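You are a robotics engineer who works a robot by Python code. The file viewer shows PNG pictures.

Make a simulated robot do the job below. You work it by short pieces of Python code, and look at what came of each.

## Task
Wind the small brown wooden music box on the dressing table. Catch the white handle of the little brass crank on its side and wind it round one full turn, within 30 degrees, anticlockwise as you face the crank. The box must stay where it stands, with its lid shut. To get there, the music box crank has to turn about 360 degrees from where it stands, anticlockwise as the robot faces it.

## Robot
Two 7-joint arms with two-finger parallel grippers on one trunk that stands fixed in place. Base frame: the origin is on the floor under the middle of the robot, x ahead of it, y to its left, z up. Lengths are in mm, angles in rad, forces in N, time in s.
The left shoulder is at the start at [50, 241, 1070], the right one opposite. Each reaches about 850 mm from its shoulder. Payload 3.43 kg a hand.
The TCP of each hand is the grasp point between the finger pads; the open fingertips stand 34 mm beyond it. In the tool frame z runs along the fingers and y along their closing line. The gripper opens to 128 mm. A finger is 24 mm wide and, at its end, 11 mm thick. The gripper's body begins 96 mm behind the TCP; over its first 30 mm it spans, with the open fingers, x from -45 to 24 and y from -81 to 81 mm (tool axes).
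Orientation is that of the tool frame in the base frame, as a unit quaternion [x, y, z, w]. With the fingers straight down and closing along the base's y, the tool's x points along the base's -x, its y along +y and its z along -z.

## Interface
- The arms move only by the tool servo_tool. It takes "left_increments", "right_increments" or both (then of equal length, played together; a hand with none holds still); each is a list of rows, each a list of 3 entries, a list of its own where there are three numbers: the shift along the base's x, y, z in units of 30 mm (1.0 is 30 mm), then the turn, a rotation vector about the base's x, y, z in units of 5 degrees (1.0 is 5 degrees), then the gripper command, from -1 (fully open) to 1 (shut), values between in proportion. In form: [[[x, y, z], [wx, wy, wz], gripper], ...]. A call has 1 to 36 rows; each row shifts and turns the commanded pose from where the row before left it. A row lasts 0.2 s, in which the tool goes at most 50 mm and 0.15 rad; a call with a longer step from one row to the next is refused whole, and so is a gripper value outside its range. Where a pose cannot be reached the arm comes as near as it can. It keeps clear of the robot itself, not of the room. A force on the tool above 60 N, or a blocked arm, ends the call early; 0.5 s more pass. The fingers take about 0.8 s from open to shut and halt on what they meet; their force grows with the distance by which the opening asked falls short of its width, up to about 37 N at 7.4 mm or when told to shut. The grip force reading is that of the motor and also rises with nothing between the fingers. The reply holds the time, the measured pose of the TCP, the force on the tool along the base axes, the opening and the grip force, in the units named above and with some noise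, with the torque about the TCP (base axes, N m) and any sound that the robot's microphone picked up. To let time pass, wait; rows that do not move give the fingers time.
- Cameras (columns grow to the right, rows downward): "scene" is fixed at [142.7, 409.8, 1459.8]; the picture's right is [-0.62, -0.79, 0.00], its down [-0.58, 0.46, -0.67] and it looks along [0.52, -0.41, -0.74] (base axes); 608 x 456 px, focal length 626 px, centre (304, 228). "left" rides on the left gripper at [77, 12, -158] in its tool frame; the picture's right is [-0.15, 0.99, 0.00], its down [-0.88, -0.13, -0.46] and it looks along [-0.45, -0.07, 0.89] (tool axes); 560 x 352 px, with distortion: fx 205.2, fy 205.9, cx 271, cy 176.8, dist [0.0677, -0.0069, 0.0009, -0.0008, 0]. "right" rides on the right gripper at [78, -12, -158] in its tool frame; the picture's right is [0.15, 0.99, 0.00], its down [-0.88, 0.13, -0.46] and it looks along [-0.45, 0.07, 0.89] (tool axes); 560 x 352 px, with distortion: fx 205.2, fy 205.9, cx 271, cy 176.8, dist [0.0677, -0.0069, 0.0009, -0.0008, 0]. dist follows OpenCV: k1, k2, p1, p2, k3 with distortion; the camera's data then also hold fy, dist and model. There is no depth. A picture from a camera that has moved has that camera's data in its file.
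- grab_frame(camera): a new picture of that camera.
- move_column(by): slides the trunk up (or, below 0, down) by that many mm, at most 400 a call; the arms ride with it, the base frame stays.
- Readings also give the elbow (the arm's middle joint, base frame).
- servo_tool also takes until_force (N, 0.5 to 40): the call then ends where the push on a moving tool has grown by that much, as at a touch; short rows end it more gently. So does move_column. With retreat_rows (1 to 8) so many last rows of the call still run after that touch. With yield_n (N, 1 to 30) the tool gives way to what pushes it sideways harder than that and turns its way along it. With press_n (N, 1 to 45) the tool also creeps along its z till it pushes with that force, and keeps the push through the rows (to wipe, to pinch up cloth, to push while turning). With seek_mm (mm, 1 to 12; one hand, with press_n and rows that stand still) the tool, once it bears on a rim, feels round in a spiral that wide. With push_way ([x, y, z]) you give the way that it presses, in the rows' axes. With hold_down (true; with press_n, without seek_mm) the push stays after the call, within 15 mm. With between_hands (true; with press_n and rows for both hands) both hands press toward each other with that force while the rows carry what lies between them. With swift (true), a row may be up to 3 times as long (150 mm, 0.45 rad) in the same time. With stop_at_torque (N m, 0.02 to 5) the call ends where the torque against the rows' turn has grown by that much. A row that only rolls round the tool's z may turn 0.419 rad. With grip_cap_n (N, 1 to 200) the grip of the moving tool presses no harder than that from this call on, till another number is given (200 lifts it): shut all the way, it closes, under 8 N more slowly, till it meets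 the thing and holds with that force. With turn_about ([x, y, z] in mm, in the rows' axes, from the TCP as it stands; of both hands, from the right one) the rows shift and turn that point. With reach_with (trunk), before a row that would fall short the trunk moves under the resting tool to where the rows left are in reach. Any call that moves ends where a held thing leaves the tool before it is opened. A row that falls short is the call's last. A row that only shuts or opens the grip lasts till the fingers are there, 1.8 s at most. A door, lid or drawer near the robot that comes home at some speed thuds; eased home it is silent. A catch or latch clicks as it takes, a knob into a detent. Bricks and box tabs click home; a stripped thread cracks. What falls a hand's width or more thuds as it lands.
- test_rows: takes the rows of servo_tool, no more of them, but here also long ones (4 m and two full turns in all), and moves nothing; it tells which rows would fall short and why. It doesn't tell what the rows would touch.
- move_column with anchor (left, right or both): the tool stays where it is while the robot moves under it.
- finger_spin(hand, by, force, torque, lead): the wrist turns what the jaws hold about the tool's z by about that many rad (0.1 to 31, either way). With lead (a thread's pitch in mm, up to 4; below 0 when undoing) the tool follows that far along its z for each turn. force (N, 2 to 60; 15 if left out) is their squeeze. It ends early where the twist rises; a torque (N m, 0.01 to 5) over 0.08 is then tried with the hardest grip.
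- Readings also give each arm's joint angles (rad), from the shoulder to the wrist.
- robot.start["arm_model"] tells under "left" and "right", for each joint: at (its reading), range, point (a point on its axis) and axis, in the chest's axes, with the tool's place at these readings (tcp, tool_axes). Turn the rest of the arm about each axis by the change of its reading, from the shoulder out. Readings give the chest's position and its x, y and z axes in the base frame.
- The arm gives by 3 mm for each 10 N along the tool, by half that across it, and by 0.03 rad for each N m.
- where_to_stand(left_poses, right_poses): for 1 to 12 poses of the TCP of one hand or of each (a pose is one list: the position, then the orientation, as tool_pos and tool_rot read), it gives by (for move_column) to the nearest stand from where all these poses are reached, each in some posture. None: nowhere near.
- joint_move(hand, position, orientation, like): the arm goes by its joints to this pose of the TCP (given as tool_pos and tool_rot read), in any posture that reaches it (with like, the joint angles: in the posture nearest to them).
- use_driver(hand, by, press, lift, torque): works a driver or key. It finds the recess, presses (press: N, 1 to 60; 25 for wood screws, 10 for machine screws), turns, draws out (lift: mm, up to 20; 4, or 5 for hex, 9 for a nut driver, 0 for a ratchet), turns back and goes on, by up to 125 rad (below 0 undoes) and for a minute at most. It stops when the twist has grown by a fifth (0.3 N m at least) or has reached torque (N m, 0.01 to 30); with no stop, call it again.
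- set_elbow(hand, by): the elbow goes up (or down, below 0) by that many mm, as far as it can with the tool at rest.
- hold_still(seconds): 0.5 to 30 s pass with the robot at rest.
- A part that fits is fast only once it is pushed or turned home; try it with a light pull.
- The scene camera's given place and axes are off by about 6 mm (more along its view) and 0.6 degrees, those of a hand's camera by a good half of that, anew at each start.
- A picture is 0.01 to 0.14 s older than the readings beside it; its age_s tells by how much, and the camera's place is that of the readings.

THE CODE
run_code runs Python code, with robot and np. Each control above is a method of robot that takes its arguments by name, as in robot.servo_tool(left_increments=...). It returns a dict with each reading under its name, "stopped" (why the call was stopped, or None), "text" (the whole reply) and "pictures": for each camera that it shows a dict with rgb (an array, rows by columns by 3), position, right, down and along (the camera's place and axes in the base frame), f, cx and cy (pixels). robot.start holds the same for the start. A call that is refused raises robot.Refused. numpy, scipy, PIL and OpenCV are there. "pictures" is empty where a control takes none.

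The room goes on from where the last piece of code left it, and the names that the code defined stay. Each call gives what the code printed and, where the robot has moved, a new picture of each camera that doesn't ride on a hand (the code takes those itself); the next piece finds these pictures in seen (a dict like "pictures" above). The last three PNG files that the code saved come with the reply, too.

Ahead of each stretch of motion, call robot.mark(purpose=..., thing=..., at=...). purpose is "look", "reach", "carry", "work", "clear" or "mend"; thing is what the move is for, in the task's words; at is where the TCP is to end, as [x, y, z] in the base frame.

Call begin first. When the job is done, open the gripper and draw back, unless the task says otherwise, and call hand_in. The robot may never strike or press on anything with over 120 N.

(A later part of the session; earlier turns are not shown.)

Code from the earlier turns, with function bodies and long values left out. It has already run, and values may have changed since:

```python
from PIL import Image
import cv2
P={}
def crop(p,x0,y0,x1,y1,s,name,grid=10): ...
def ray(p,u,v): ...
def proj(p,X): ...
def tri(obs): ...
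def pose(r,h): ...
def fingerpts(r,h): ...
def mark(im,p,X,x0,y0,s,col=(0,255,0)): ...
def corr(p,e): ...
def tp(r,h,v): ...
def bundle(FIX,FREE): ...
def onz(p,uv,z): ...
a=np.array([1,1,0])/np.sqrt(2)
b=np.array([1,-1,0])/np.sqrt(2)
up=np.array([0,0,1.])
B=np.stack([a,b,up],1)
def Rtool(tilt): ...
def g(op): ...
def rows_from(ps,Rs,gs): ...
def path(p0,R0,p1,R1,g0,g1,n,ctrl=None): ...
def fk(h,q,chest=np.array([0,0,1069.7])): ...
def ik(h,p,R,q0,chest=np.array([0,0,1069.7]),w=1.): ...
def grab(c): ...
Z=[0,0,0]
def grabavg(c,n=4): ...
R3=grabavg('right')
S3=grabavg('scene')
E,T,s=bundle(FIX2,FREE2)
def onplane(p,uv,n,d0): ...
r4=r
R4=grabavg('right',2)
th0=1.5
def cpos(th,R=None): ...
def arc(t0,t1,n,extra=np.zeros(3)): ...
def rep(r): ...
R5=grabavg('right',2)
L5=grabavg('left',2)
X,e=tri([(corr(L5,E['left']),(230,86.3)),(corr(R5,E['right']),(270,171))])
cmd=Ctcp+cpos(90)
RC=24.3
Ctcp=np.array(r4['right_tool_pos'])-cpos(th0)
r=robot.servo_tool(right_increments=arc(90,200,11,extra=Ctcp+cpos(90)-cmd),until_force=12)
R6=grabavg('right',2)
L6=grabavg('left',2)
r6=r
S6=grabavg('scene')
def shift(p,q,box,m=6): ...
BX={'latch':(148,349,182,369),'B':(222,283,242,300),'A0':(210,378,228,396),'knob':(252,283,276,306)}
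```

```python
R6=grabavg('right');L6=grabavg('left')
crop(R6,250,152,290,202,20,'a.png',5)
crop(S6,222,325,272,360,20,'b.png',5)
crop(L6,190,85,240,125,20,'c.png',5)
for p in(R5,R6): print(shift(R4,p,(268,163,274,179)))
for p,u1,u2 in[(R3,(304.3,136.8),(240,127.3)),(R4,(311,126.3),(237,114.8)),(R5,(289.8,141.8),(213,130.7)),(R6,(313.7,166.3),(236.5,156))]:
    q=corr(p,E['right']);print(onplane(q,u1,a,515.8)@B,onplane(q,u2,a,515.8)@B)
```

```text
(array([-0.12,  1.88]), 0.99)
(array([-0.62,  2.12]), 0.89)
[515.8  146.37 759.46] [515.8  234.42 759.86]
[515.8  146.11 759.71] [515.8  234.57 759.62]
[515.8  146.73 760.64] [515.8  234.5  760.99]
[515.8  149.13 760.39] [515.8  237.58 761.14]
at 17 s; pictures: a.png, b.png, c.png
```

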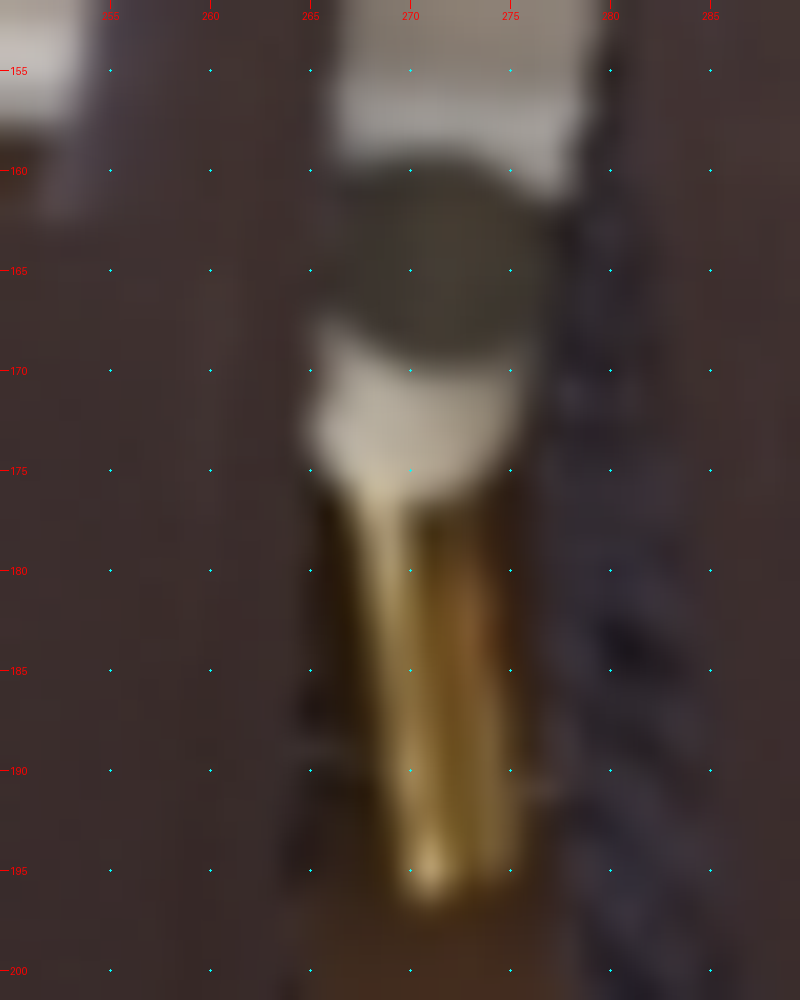

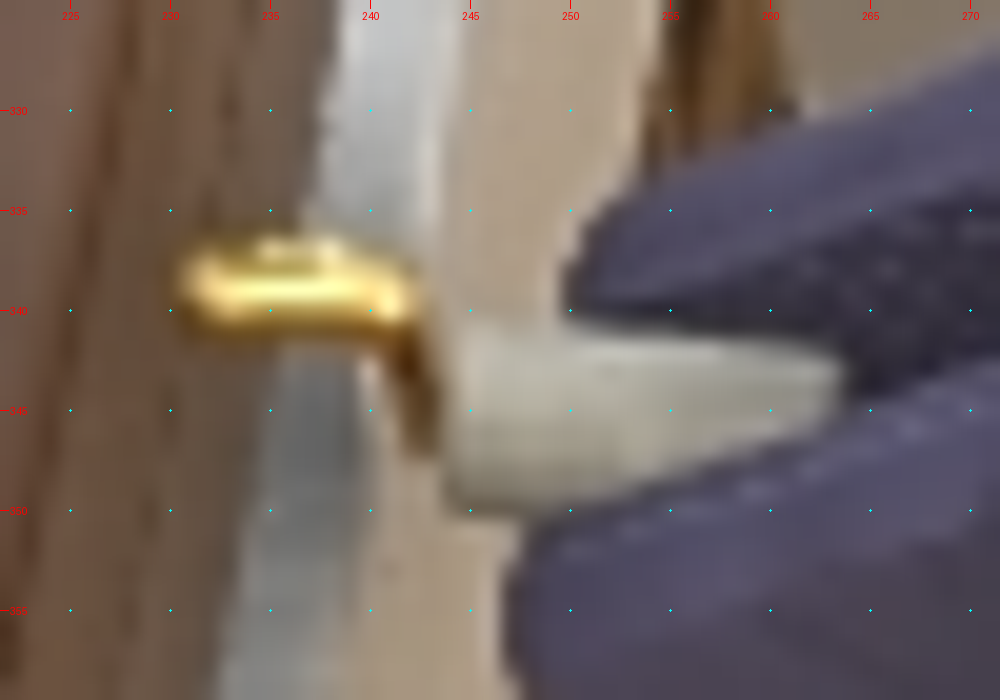

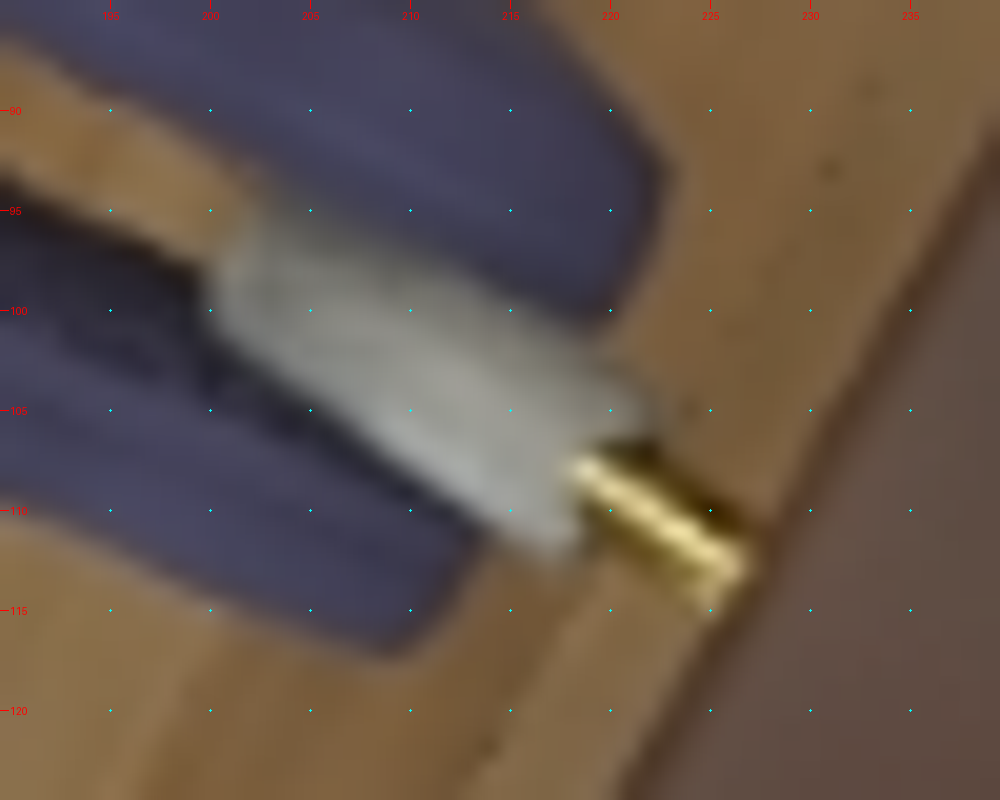

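```python
q=corr(R6,E['right'])
hb6=onplane(q,(270.1,170.8),a,500.8)@B; ax6=onplane(q,(272.3,193.8),a,504)@B; tip6=onplane(q,(271.2,164.8),a,477.5)@B
print(hb6,tip6,ax6,np.hypot(*(hb6-ax6)[1:]),np.degrees(np.arctan2(-(hb6-ax6)[1],(hb6-ax6)[2]))%360)
robot.mark(purpose='work',thing='music box',at=[float(v) for v in r['left_tool_pos']])
r=robot.servo_tool(left_increments=[[Z,Z,g(45)]]*4,press_n=26,hold_down=True);rep(r);print(r['left_mean force'],np.array(r['right_mean force'])@B)
RC=23.4;th=195.
Ctcp=np.array(r6['right_tool_pos'])-cpos(th)
def rollarc(t0,t1,n,ra=232,rb=305,rr=6.0,extra=np.zeros(3)):
    ts=np.linspace(t0,t1,n+1)
    ps=[cpos(t)+up*rr*np.radians(np.clip(t,ra,rb)-ra) for t in ts]
    return [[list(map(float,(ps[i+1]-ps[i]+extra/n)/30)),Z,1] for i in range(n)]
robot.mark(purpose='work',thing='music box crank',at=[float(v) for v in Ctcp+cpos(360)])
r=robot.servo_tool(right_increments=rollarc(195,270,8),until_force=10,grip_cap_n=5.5);rep(r);r7=r
R7=grabavg('right',2);L7=grabavg('left',2);S7=grabavg('scene',2)
print('in pads',shift(R4,R7,(268,163,274,179),8))
for k,bx in BX.items(): print(k,shift(P['scene'],S7,bx))
crop(R7,200,90,350,210,6,'b.png')
crop(L7,130,60,290,200,6,'c.png')
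```

```text
[500.8  199.25 776.79] [477.5  200.38 777.23] [504.   193.94 799.92] 23.729683999186886 192.92817314451014
stop None rel [  0.49   8.91 -21.01] ang 203.0 R 22.8 F [ 0.35  2.62 -1.9 ] Tq [-0.01 -0.21  0.09] FL [ 0.14 -2.83 26.5 ] op 11.9 7.8
[-1.49, 1.68, 23.28] [-0.76  2.28 -2.65]
stop None rel [ 1.84 23.88  6.7 ] ang 285.7 R 24.8 F [2.55 2.12 0.2 ] Tq [-0.06  0.04 -0.02] FL [ 0.35 -2.19 26.3 ] op 11.8 7.2
in pads (array([ 0.62, -8.  ]), 0.95)
latch (array([ 1.38, -0.75]), 0.83)
B (array([-0.12, -1.62]), 0.99)
A0 (array([ 0.88, -1.62]), 0.98)
knob (array([0., 0.]), 0.98)
at 20 s; pictures: scene, b.png, c.png
```

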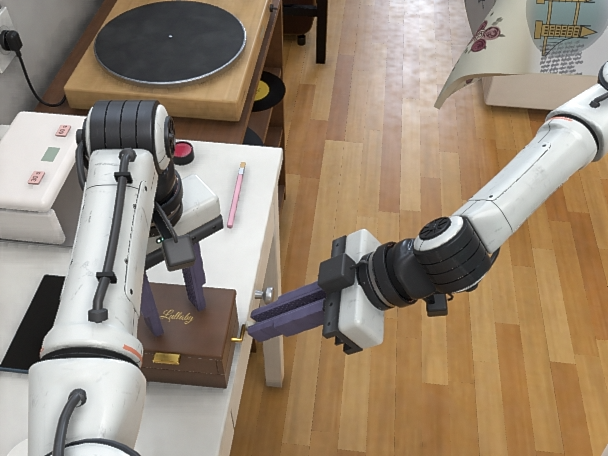

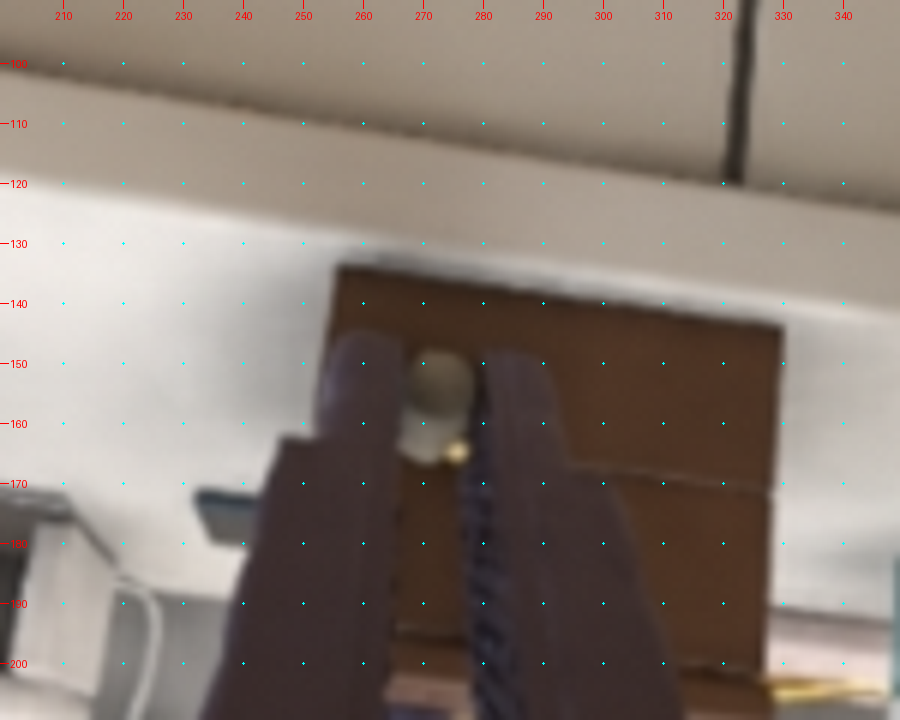

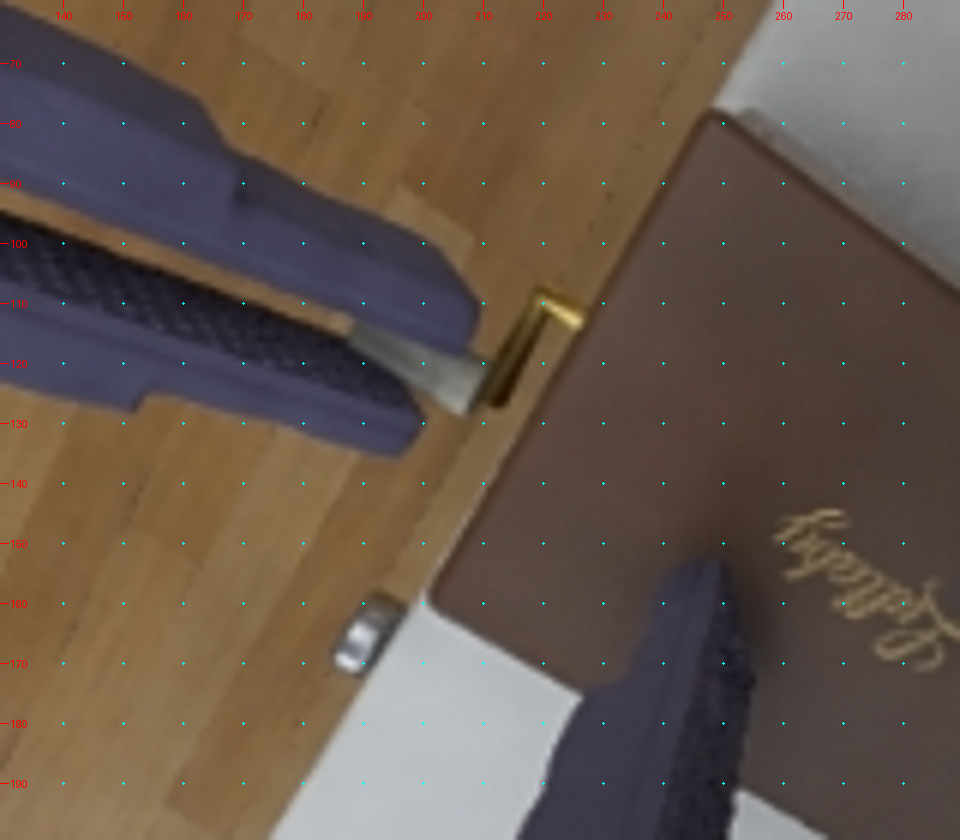

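```python
def state(R,L,hbR,cornersR):
    q=corr(R,E['right']);hb=onplane(q,hbR,a,500.8)@B
    c=np.mean([onplane(q,u,a,515.8)@B for u in cornersR],0)+[0,0,39.3]
    v=hb-c;print('hb',hb,'centre',c,'R',round(np.hypot(*v[1:]),1),'angle',round(np.degrees(np.arctan2(-v[1],v[2]))%360,1));return hb,c
state(R7,L7,(271.3,161.2),[(330.3,143.5),(255.5,133.3)])
print('U',tp(r7,'right',(-12,0,34))@B)
d=B@np.array([-0.3,0.6,-11.])
robot.mark(purpose='reach',thing='white handle of the crank',at=[float(v) for v in np.array(r7['right_tool_pos'])+d])
r=robot.servo_tool(right_increments=[[Z,Z,g(20)],[list(d/60),Z,g(20)],[list(d/60),Z,g(20)],[Z,Z,1],[Z,Z,1]],grip_cap_n=6);rep(r);r8=r
print('U',tp(r8,'right',(-12,0,34))@B)
R8=grabavg('right',3);L8=grabavg('left',2);S8=grabavg('scene',2)
print('in pads',shift(R4,R8,(268,163,274,179),12))
crop(R8,220,110,350,210,8,'b.png')
crop(L8,130,60,290,200,6,'c.png')
```

```text
hb [500.8  216.47 797.35] centre [515.8  193.3  801.03] R 23.5 angle 261.0
U [497.64 216.88 806.48]
stop None rel [ 0.42 23.88 -3.1 ] ang 262.6 R 24.1 F [2.12 1.13 0.5 ] Tq [-0.01  0.01  0.03] FL [ 0.92 -2.47 25.8 ] op 11.9 4.0
U [496.27 216.87 796.82]
in pads (array([-0.25,  1.  ]), 1.0)
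at 22 s; pictures: scene, b.png, c.png
```

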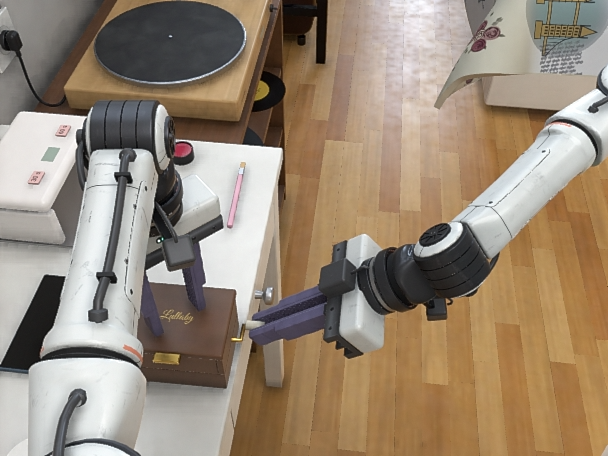

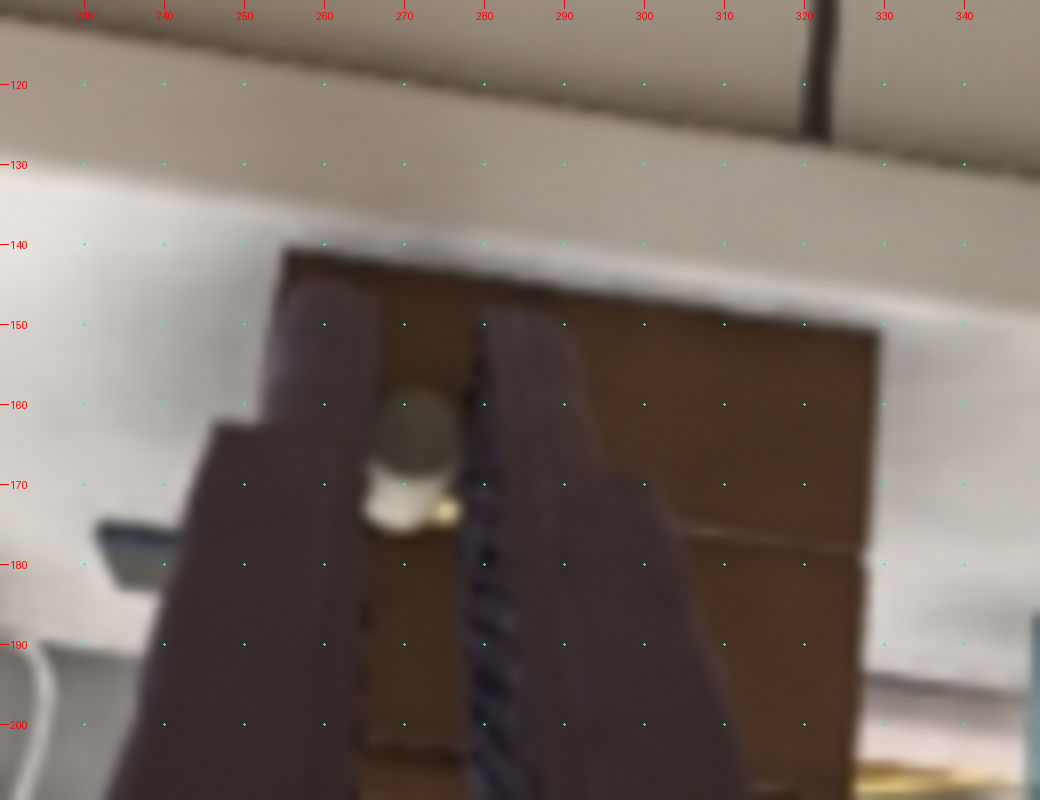

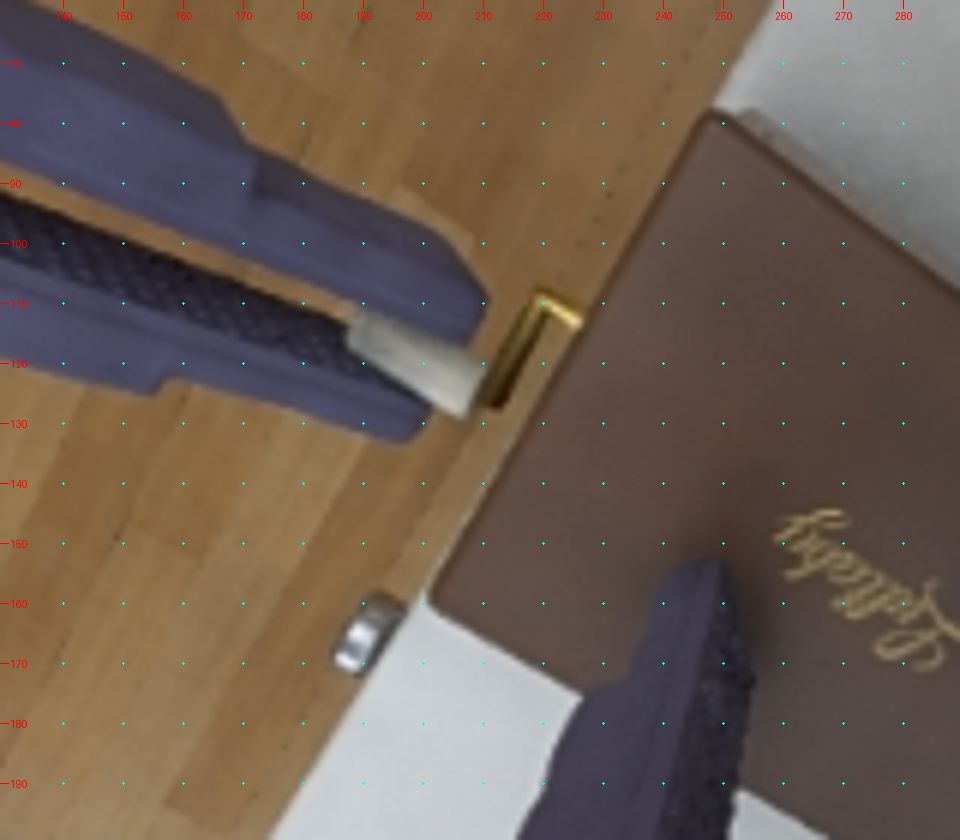

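```python
state(R8,L8,(270.3,170.3),[(329.7,150.8),(255,140.3)])
RC=23.5;Ctcp=np.array(r8['right_tool_pos'])-cpos(262)
robot.mark(purpose='work',thing='music box crank',at=[float(v) for v in Ctcp+cpos(361)+up*9])
r=robot.servo_tool(right_increments=rollarc(262,361,11,ra=262,rb=322,rr=8.5),until_force=10);rep(r);r9=r
print('U',tp(r9,'right',(-12,0,34))@B)
R9=grabavg('right',3);L9=grabavg('left',2);S9=grabavg('scene',2)
print('in pads',shift(R4,R9,(268,163,274,179),12))
for k,bx in BX.items(): print(k,shift(P['scene'],S9,bx))
crop(R9,200,90,350,210,6,'b.png')
crop(L9,130,40,290,180,6,'c.png')
```

```text
hb [500.8  217.46 797.42] centre [515.8  194.09 799.88] R 23.5 angle 264.0
stop None rel [-0.64 -0.42 32.03] ang 0.7 R 32.0 F [-1.27  1.13 -2.6 ] Tq [-0.06 -0.1  -0.01] FL [ 1.06 -2.05 25.5 ] op 11.9 4.6
U [495.57 193.26 831.93]
in pads (array([ 0.62, -7.12]), 0.98)
latch (array([ 1.5 , -0.75]), 0.84)
B (array([-0.12, -1.62]), 0.99)
A0 (array([ 0.88, -1.62]), 0.98)
knob (array([0., 0.]), 0.98)
at 25 s; pictures: scene, b.png, c.png
```

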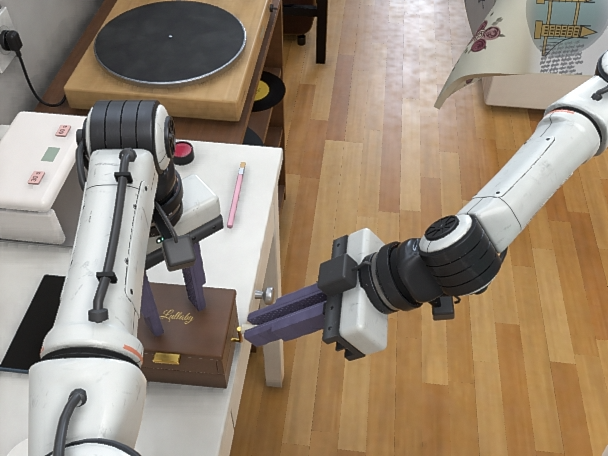

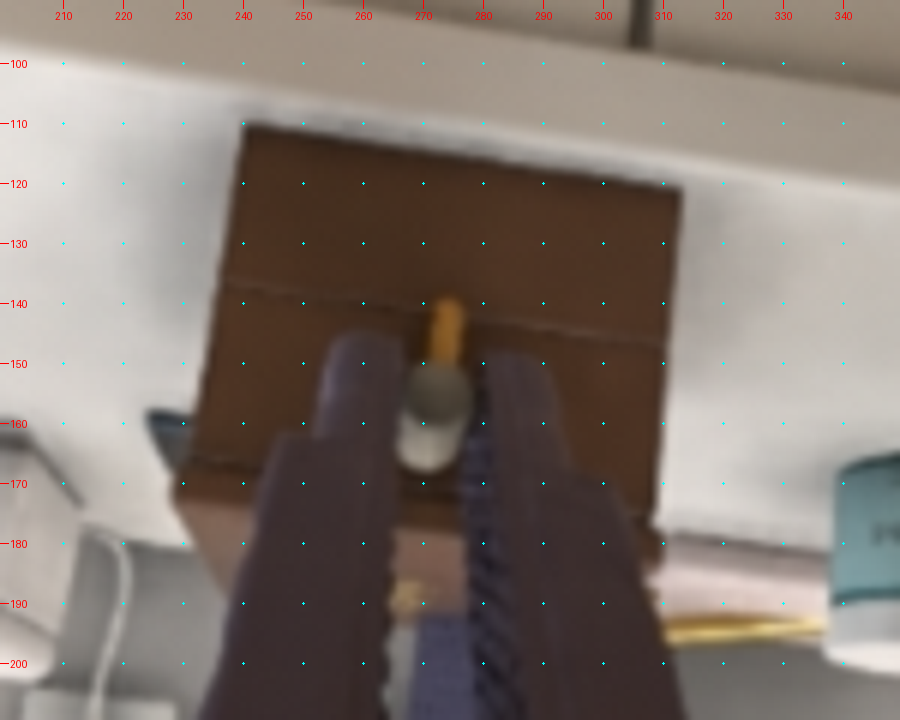

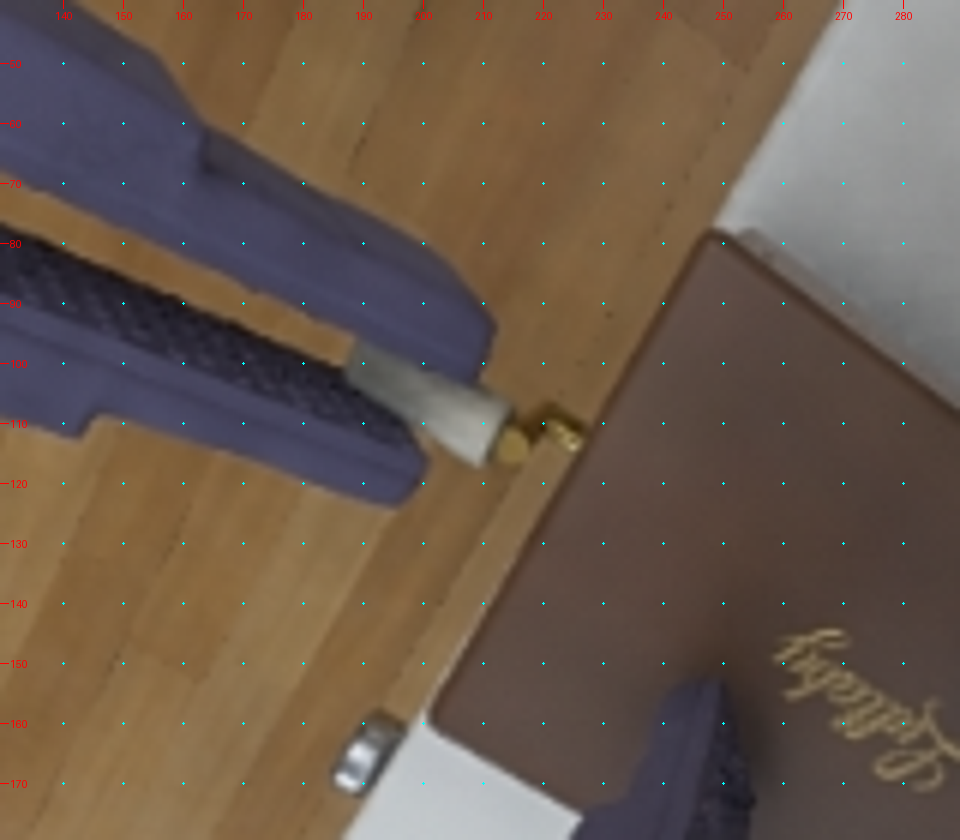

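```python
state(R9,L9,(271,162.3),[(313.3,121),(240.2,109.8)])
d=-a*75+up*35
robot.mark(purpose='clear',thing='white handle of the crank',at=[float(v) for v in np.array(r9['right_tool_pos'])+d])
rows=[[Z,Z,g(35)]]+[[list(map(float,d*f/30)),Z,g(op)] for f,op in[(.1,55),(.22,80),(.3,105),(.25,128),(.13,128)]]
r=robot.servo_tool(right_increments=rows,grip_cap_n=200);print(r['stopped'])
d=up*80
robot.mark(purpose='clear',thing='music box',at=[float(v) for v in np.array(r['left_tool_pos'])+d])
rows=[[list(map(float,d*f/30)),Z,g(op)] for f,op in[(.1,45),(.18,45),(.24,45),(.24,85),(.16,128),(.08,128)]]
r=robot.servo_tool(left_increments=rows);print(r['text'])
RA=grabavg('right',3);LA=grabavg('left',2);SA=grabavg('scene',2)
for k,bx in BX.items(): print(k,shift(P['scene'],SA,bx))
crop(SA,105,270,285,400,6,'a.png')
crop(RA,220,110,330,200,8,'b.png')
Image.fromarray(LA['rgb']).resize((1120,704),Image.LANCZOS).save('c.png')
```

```text
hb [500.8  192.8  824.17] centre [515.8  191.24 800.69] R 23.5 angle 356.2
None
clock: 28.9
left_tool_pos: [543.3, 271.5, 939.6]
left_tool_rot: [-0.001, 1.0, 0.0, -0.001]
left_force: [-0.5, -0.2, -0.4]
left_torque: [0.01, -0.02, 0.01]
left_opening: 128.0
left_gripper_force: 0.0
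left_joint angles: [1.663, 0.703, -1.374, 1.33, 1.58, -1.838, 0.635]
left_elbow: [297.6, 430.1, 1097.8]
right_tool_pos: [410.9, 137.5, 875.2]
right_tool_rot: [-0.349, 0.837, 0.16, 0.389]
right_force: [0.8, 0.8, -1.2]
right_torque: [-0.01, 0.0, -0.03]
right_opening: 127.8
right_gripper_force: 0.1
right_joint angles: [1.52, 0.19, -1.677, 2.068, -2.505, 1.166, -1.831]
right_elbow: [356.8, -279.4, 1053.1]
left joints allow a turn about the tool's z of: [3.491, -2.269]
trunk travel left (down, up): [-242.0, 159.0]
chest position: [-0.6, -0.4, 1071.3]
chest axes: [[1.0, 0.0, 0.0], [0.0, 1.0, 0.0], [0.0, 0.0, 1.0]]
latch (array([ 1.38, -1.  ]), 0.99)
B (array([-0.12, -1.75]), 1.0)
A0 (array([ 0.88, -1.75]), 0.98)
knob (array([0., 0.]), 1.0)
at 29 s; pictures: scene, a.png, b.png, c.png
```

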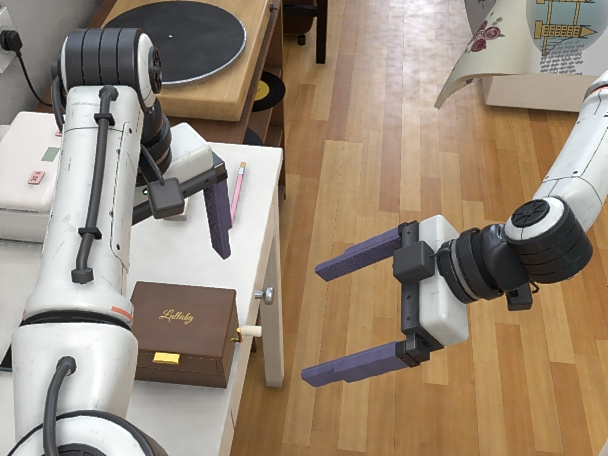

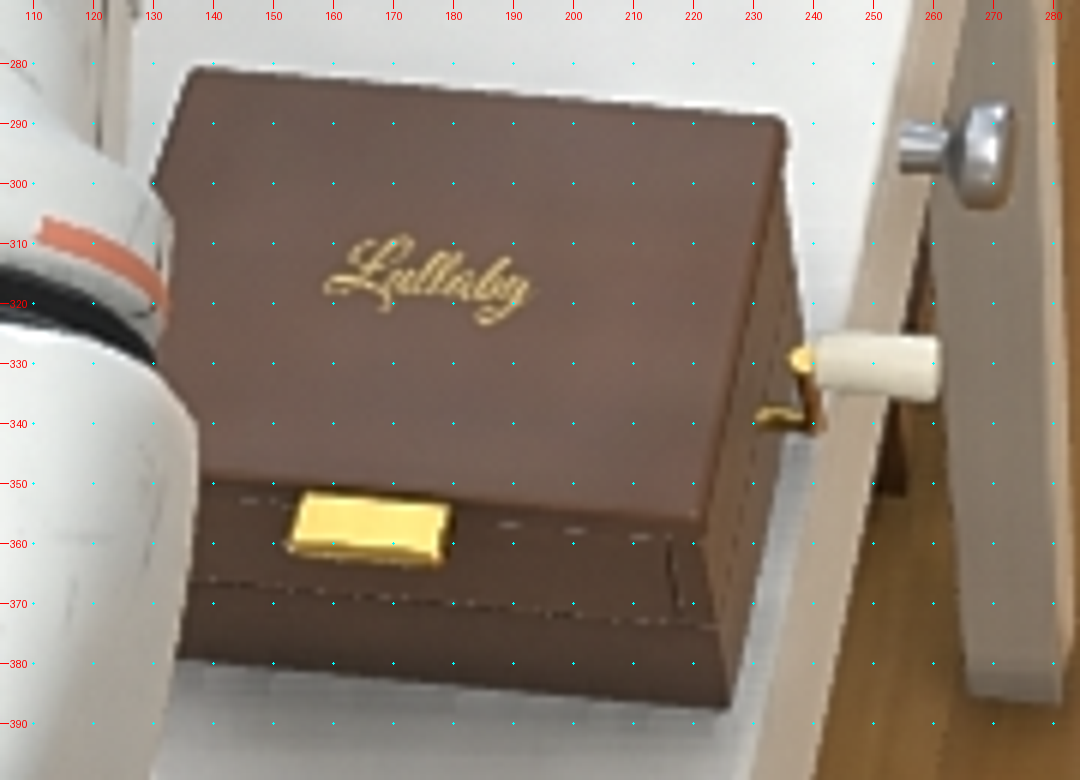

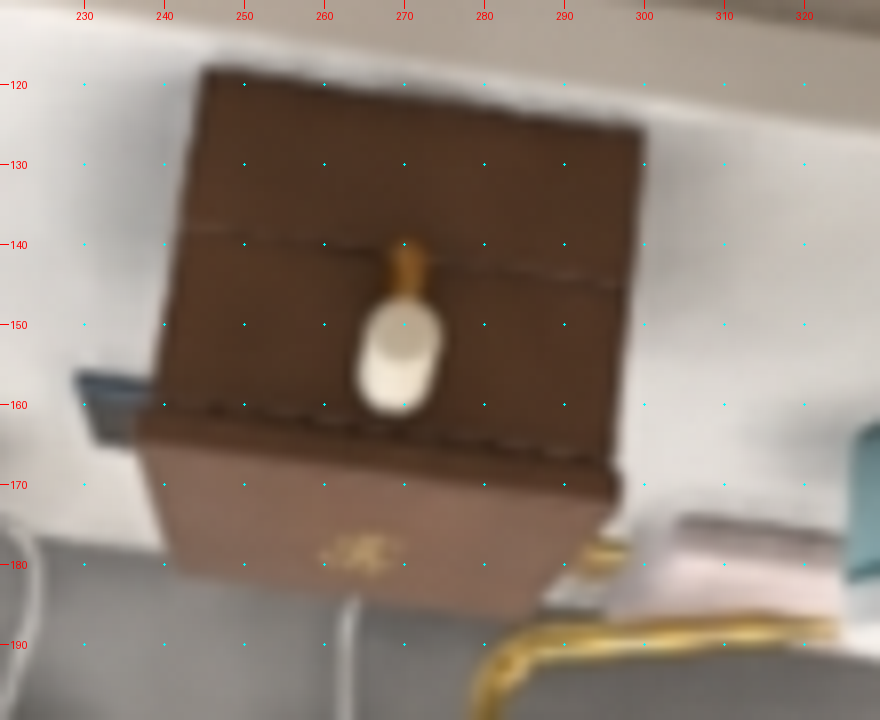

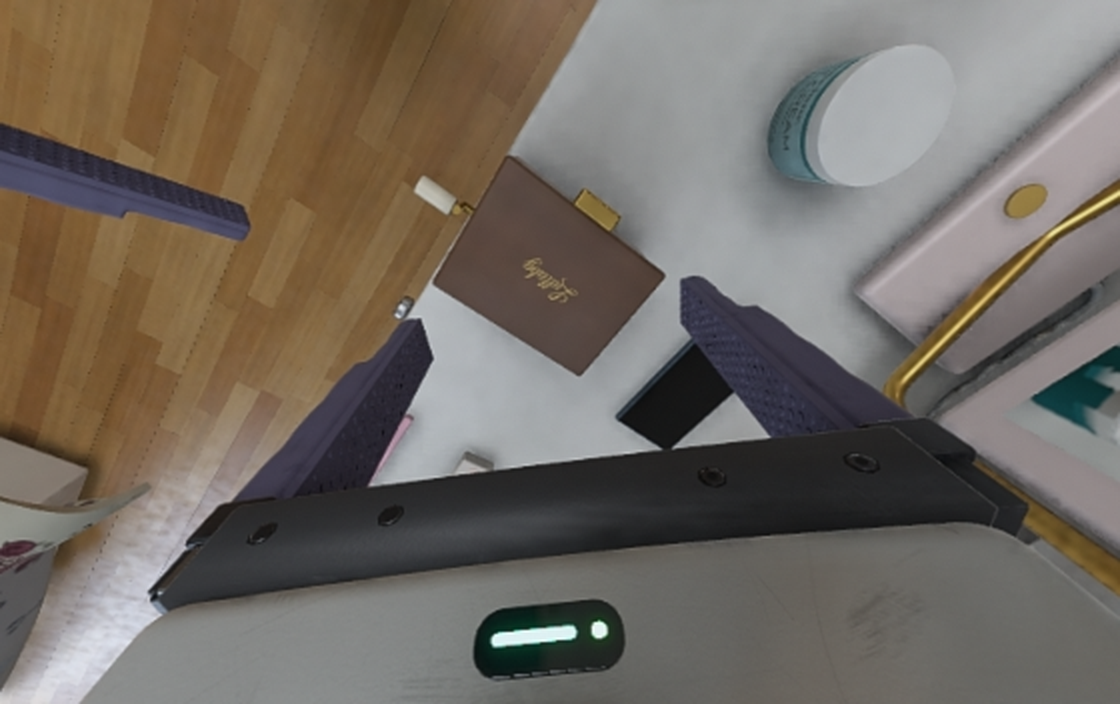

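Request:
hand_in()

```text
Handed in.
```

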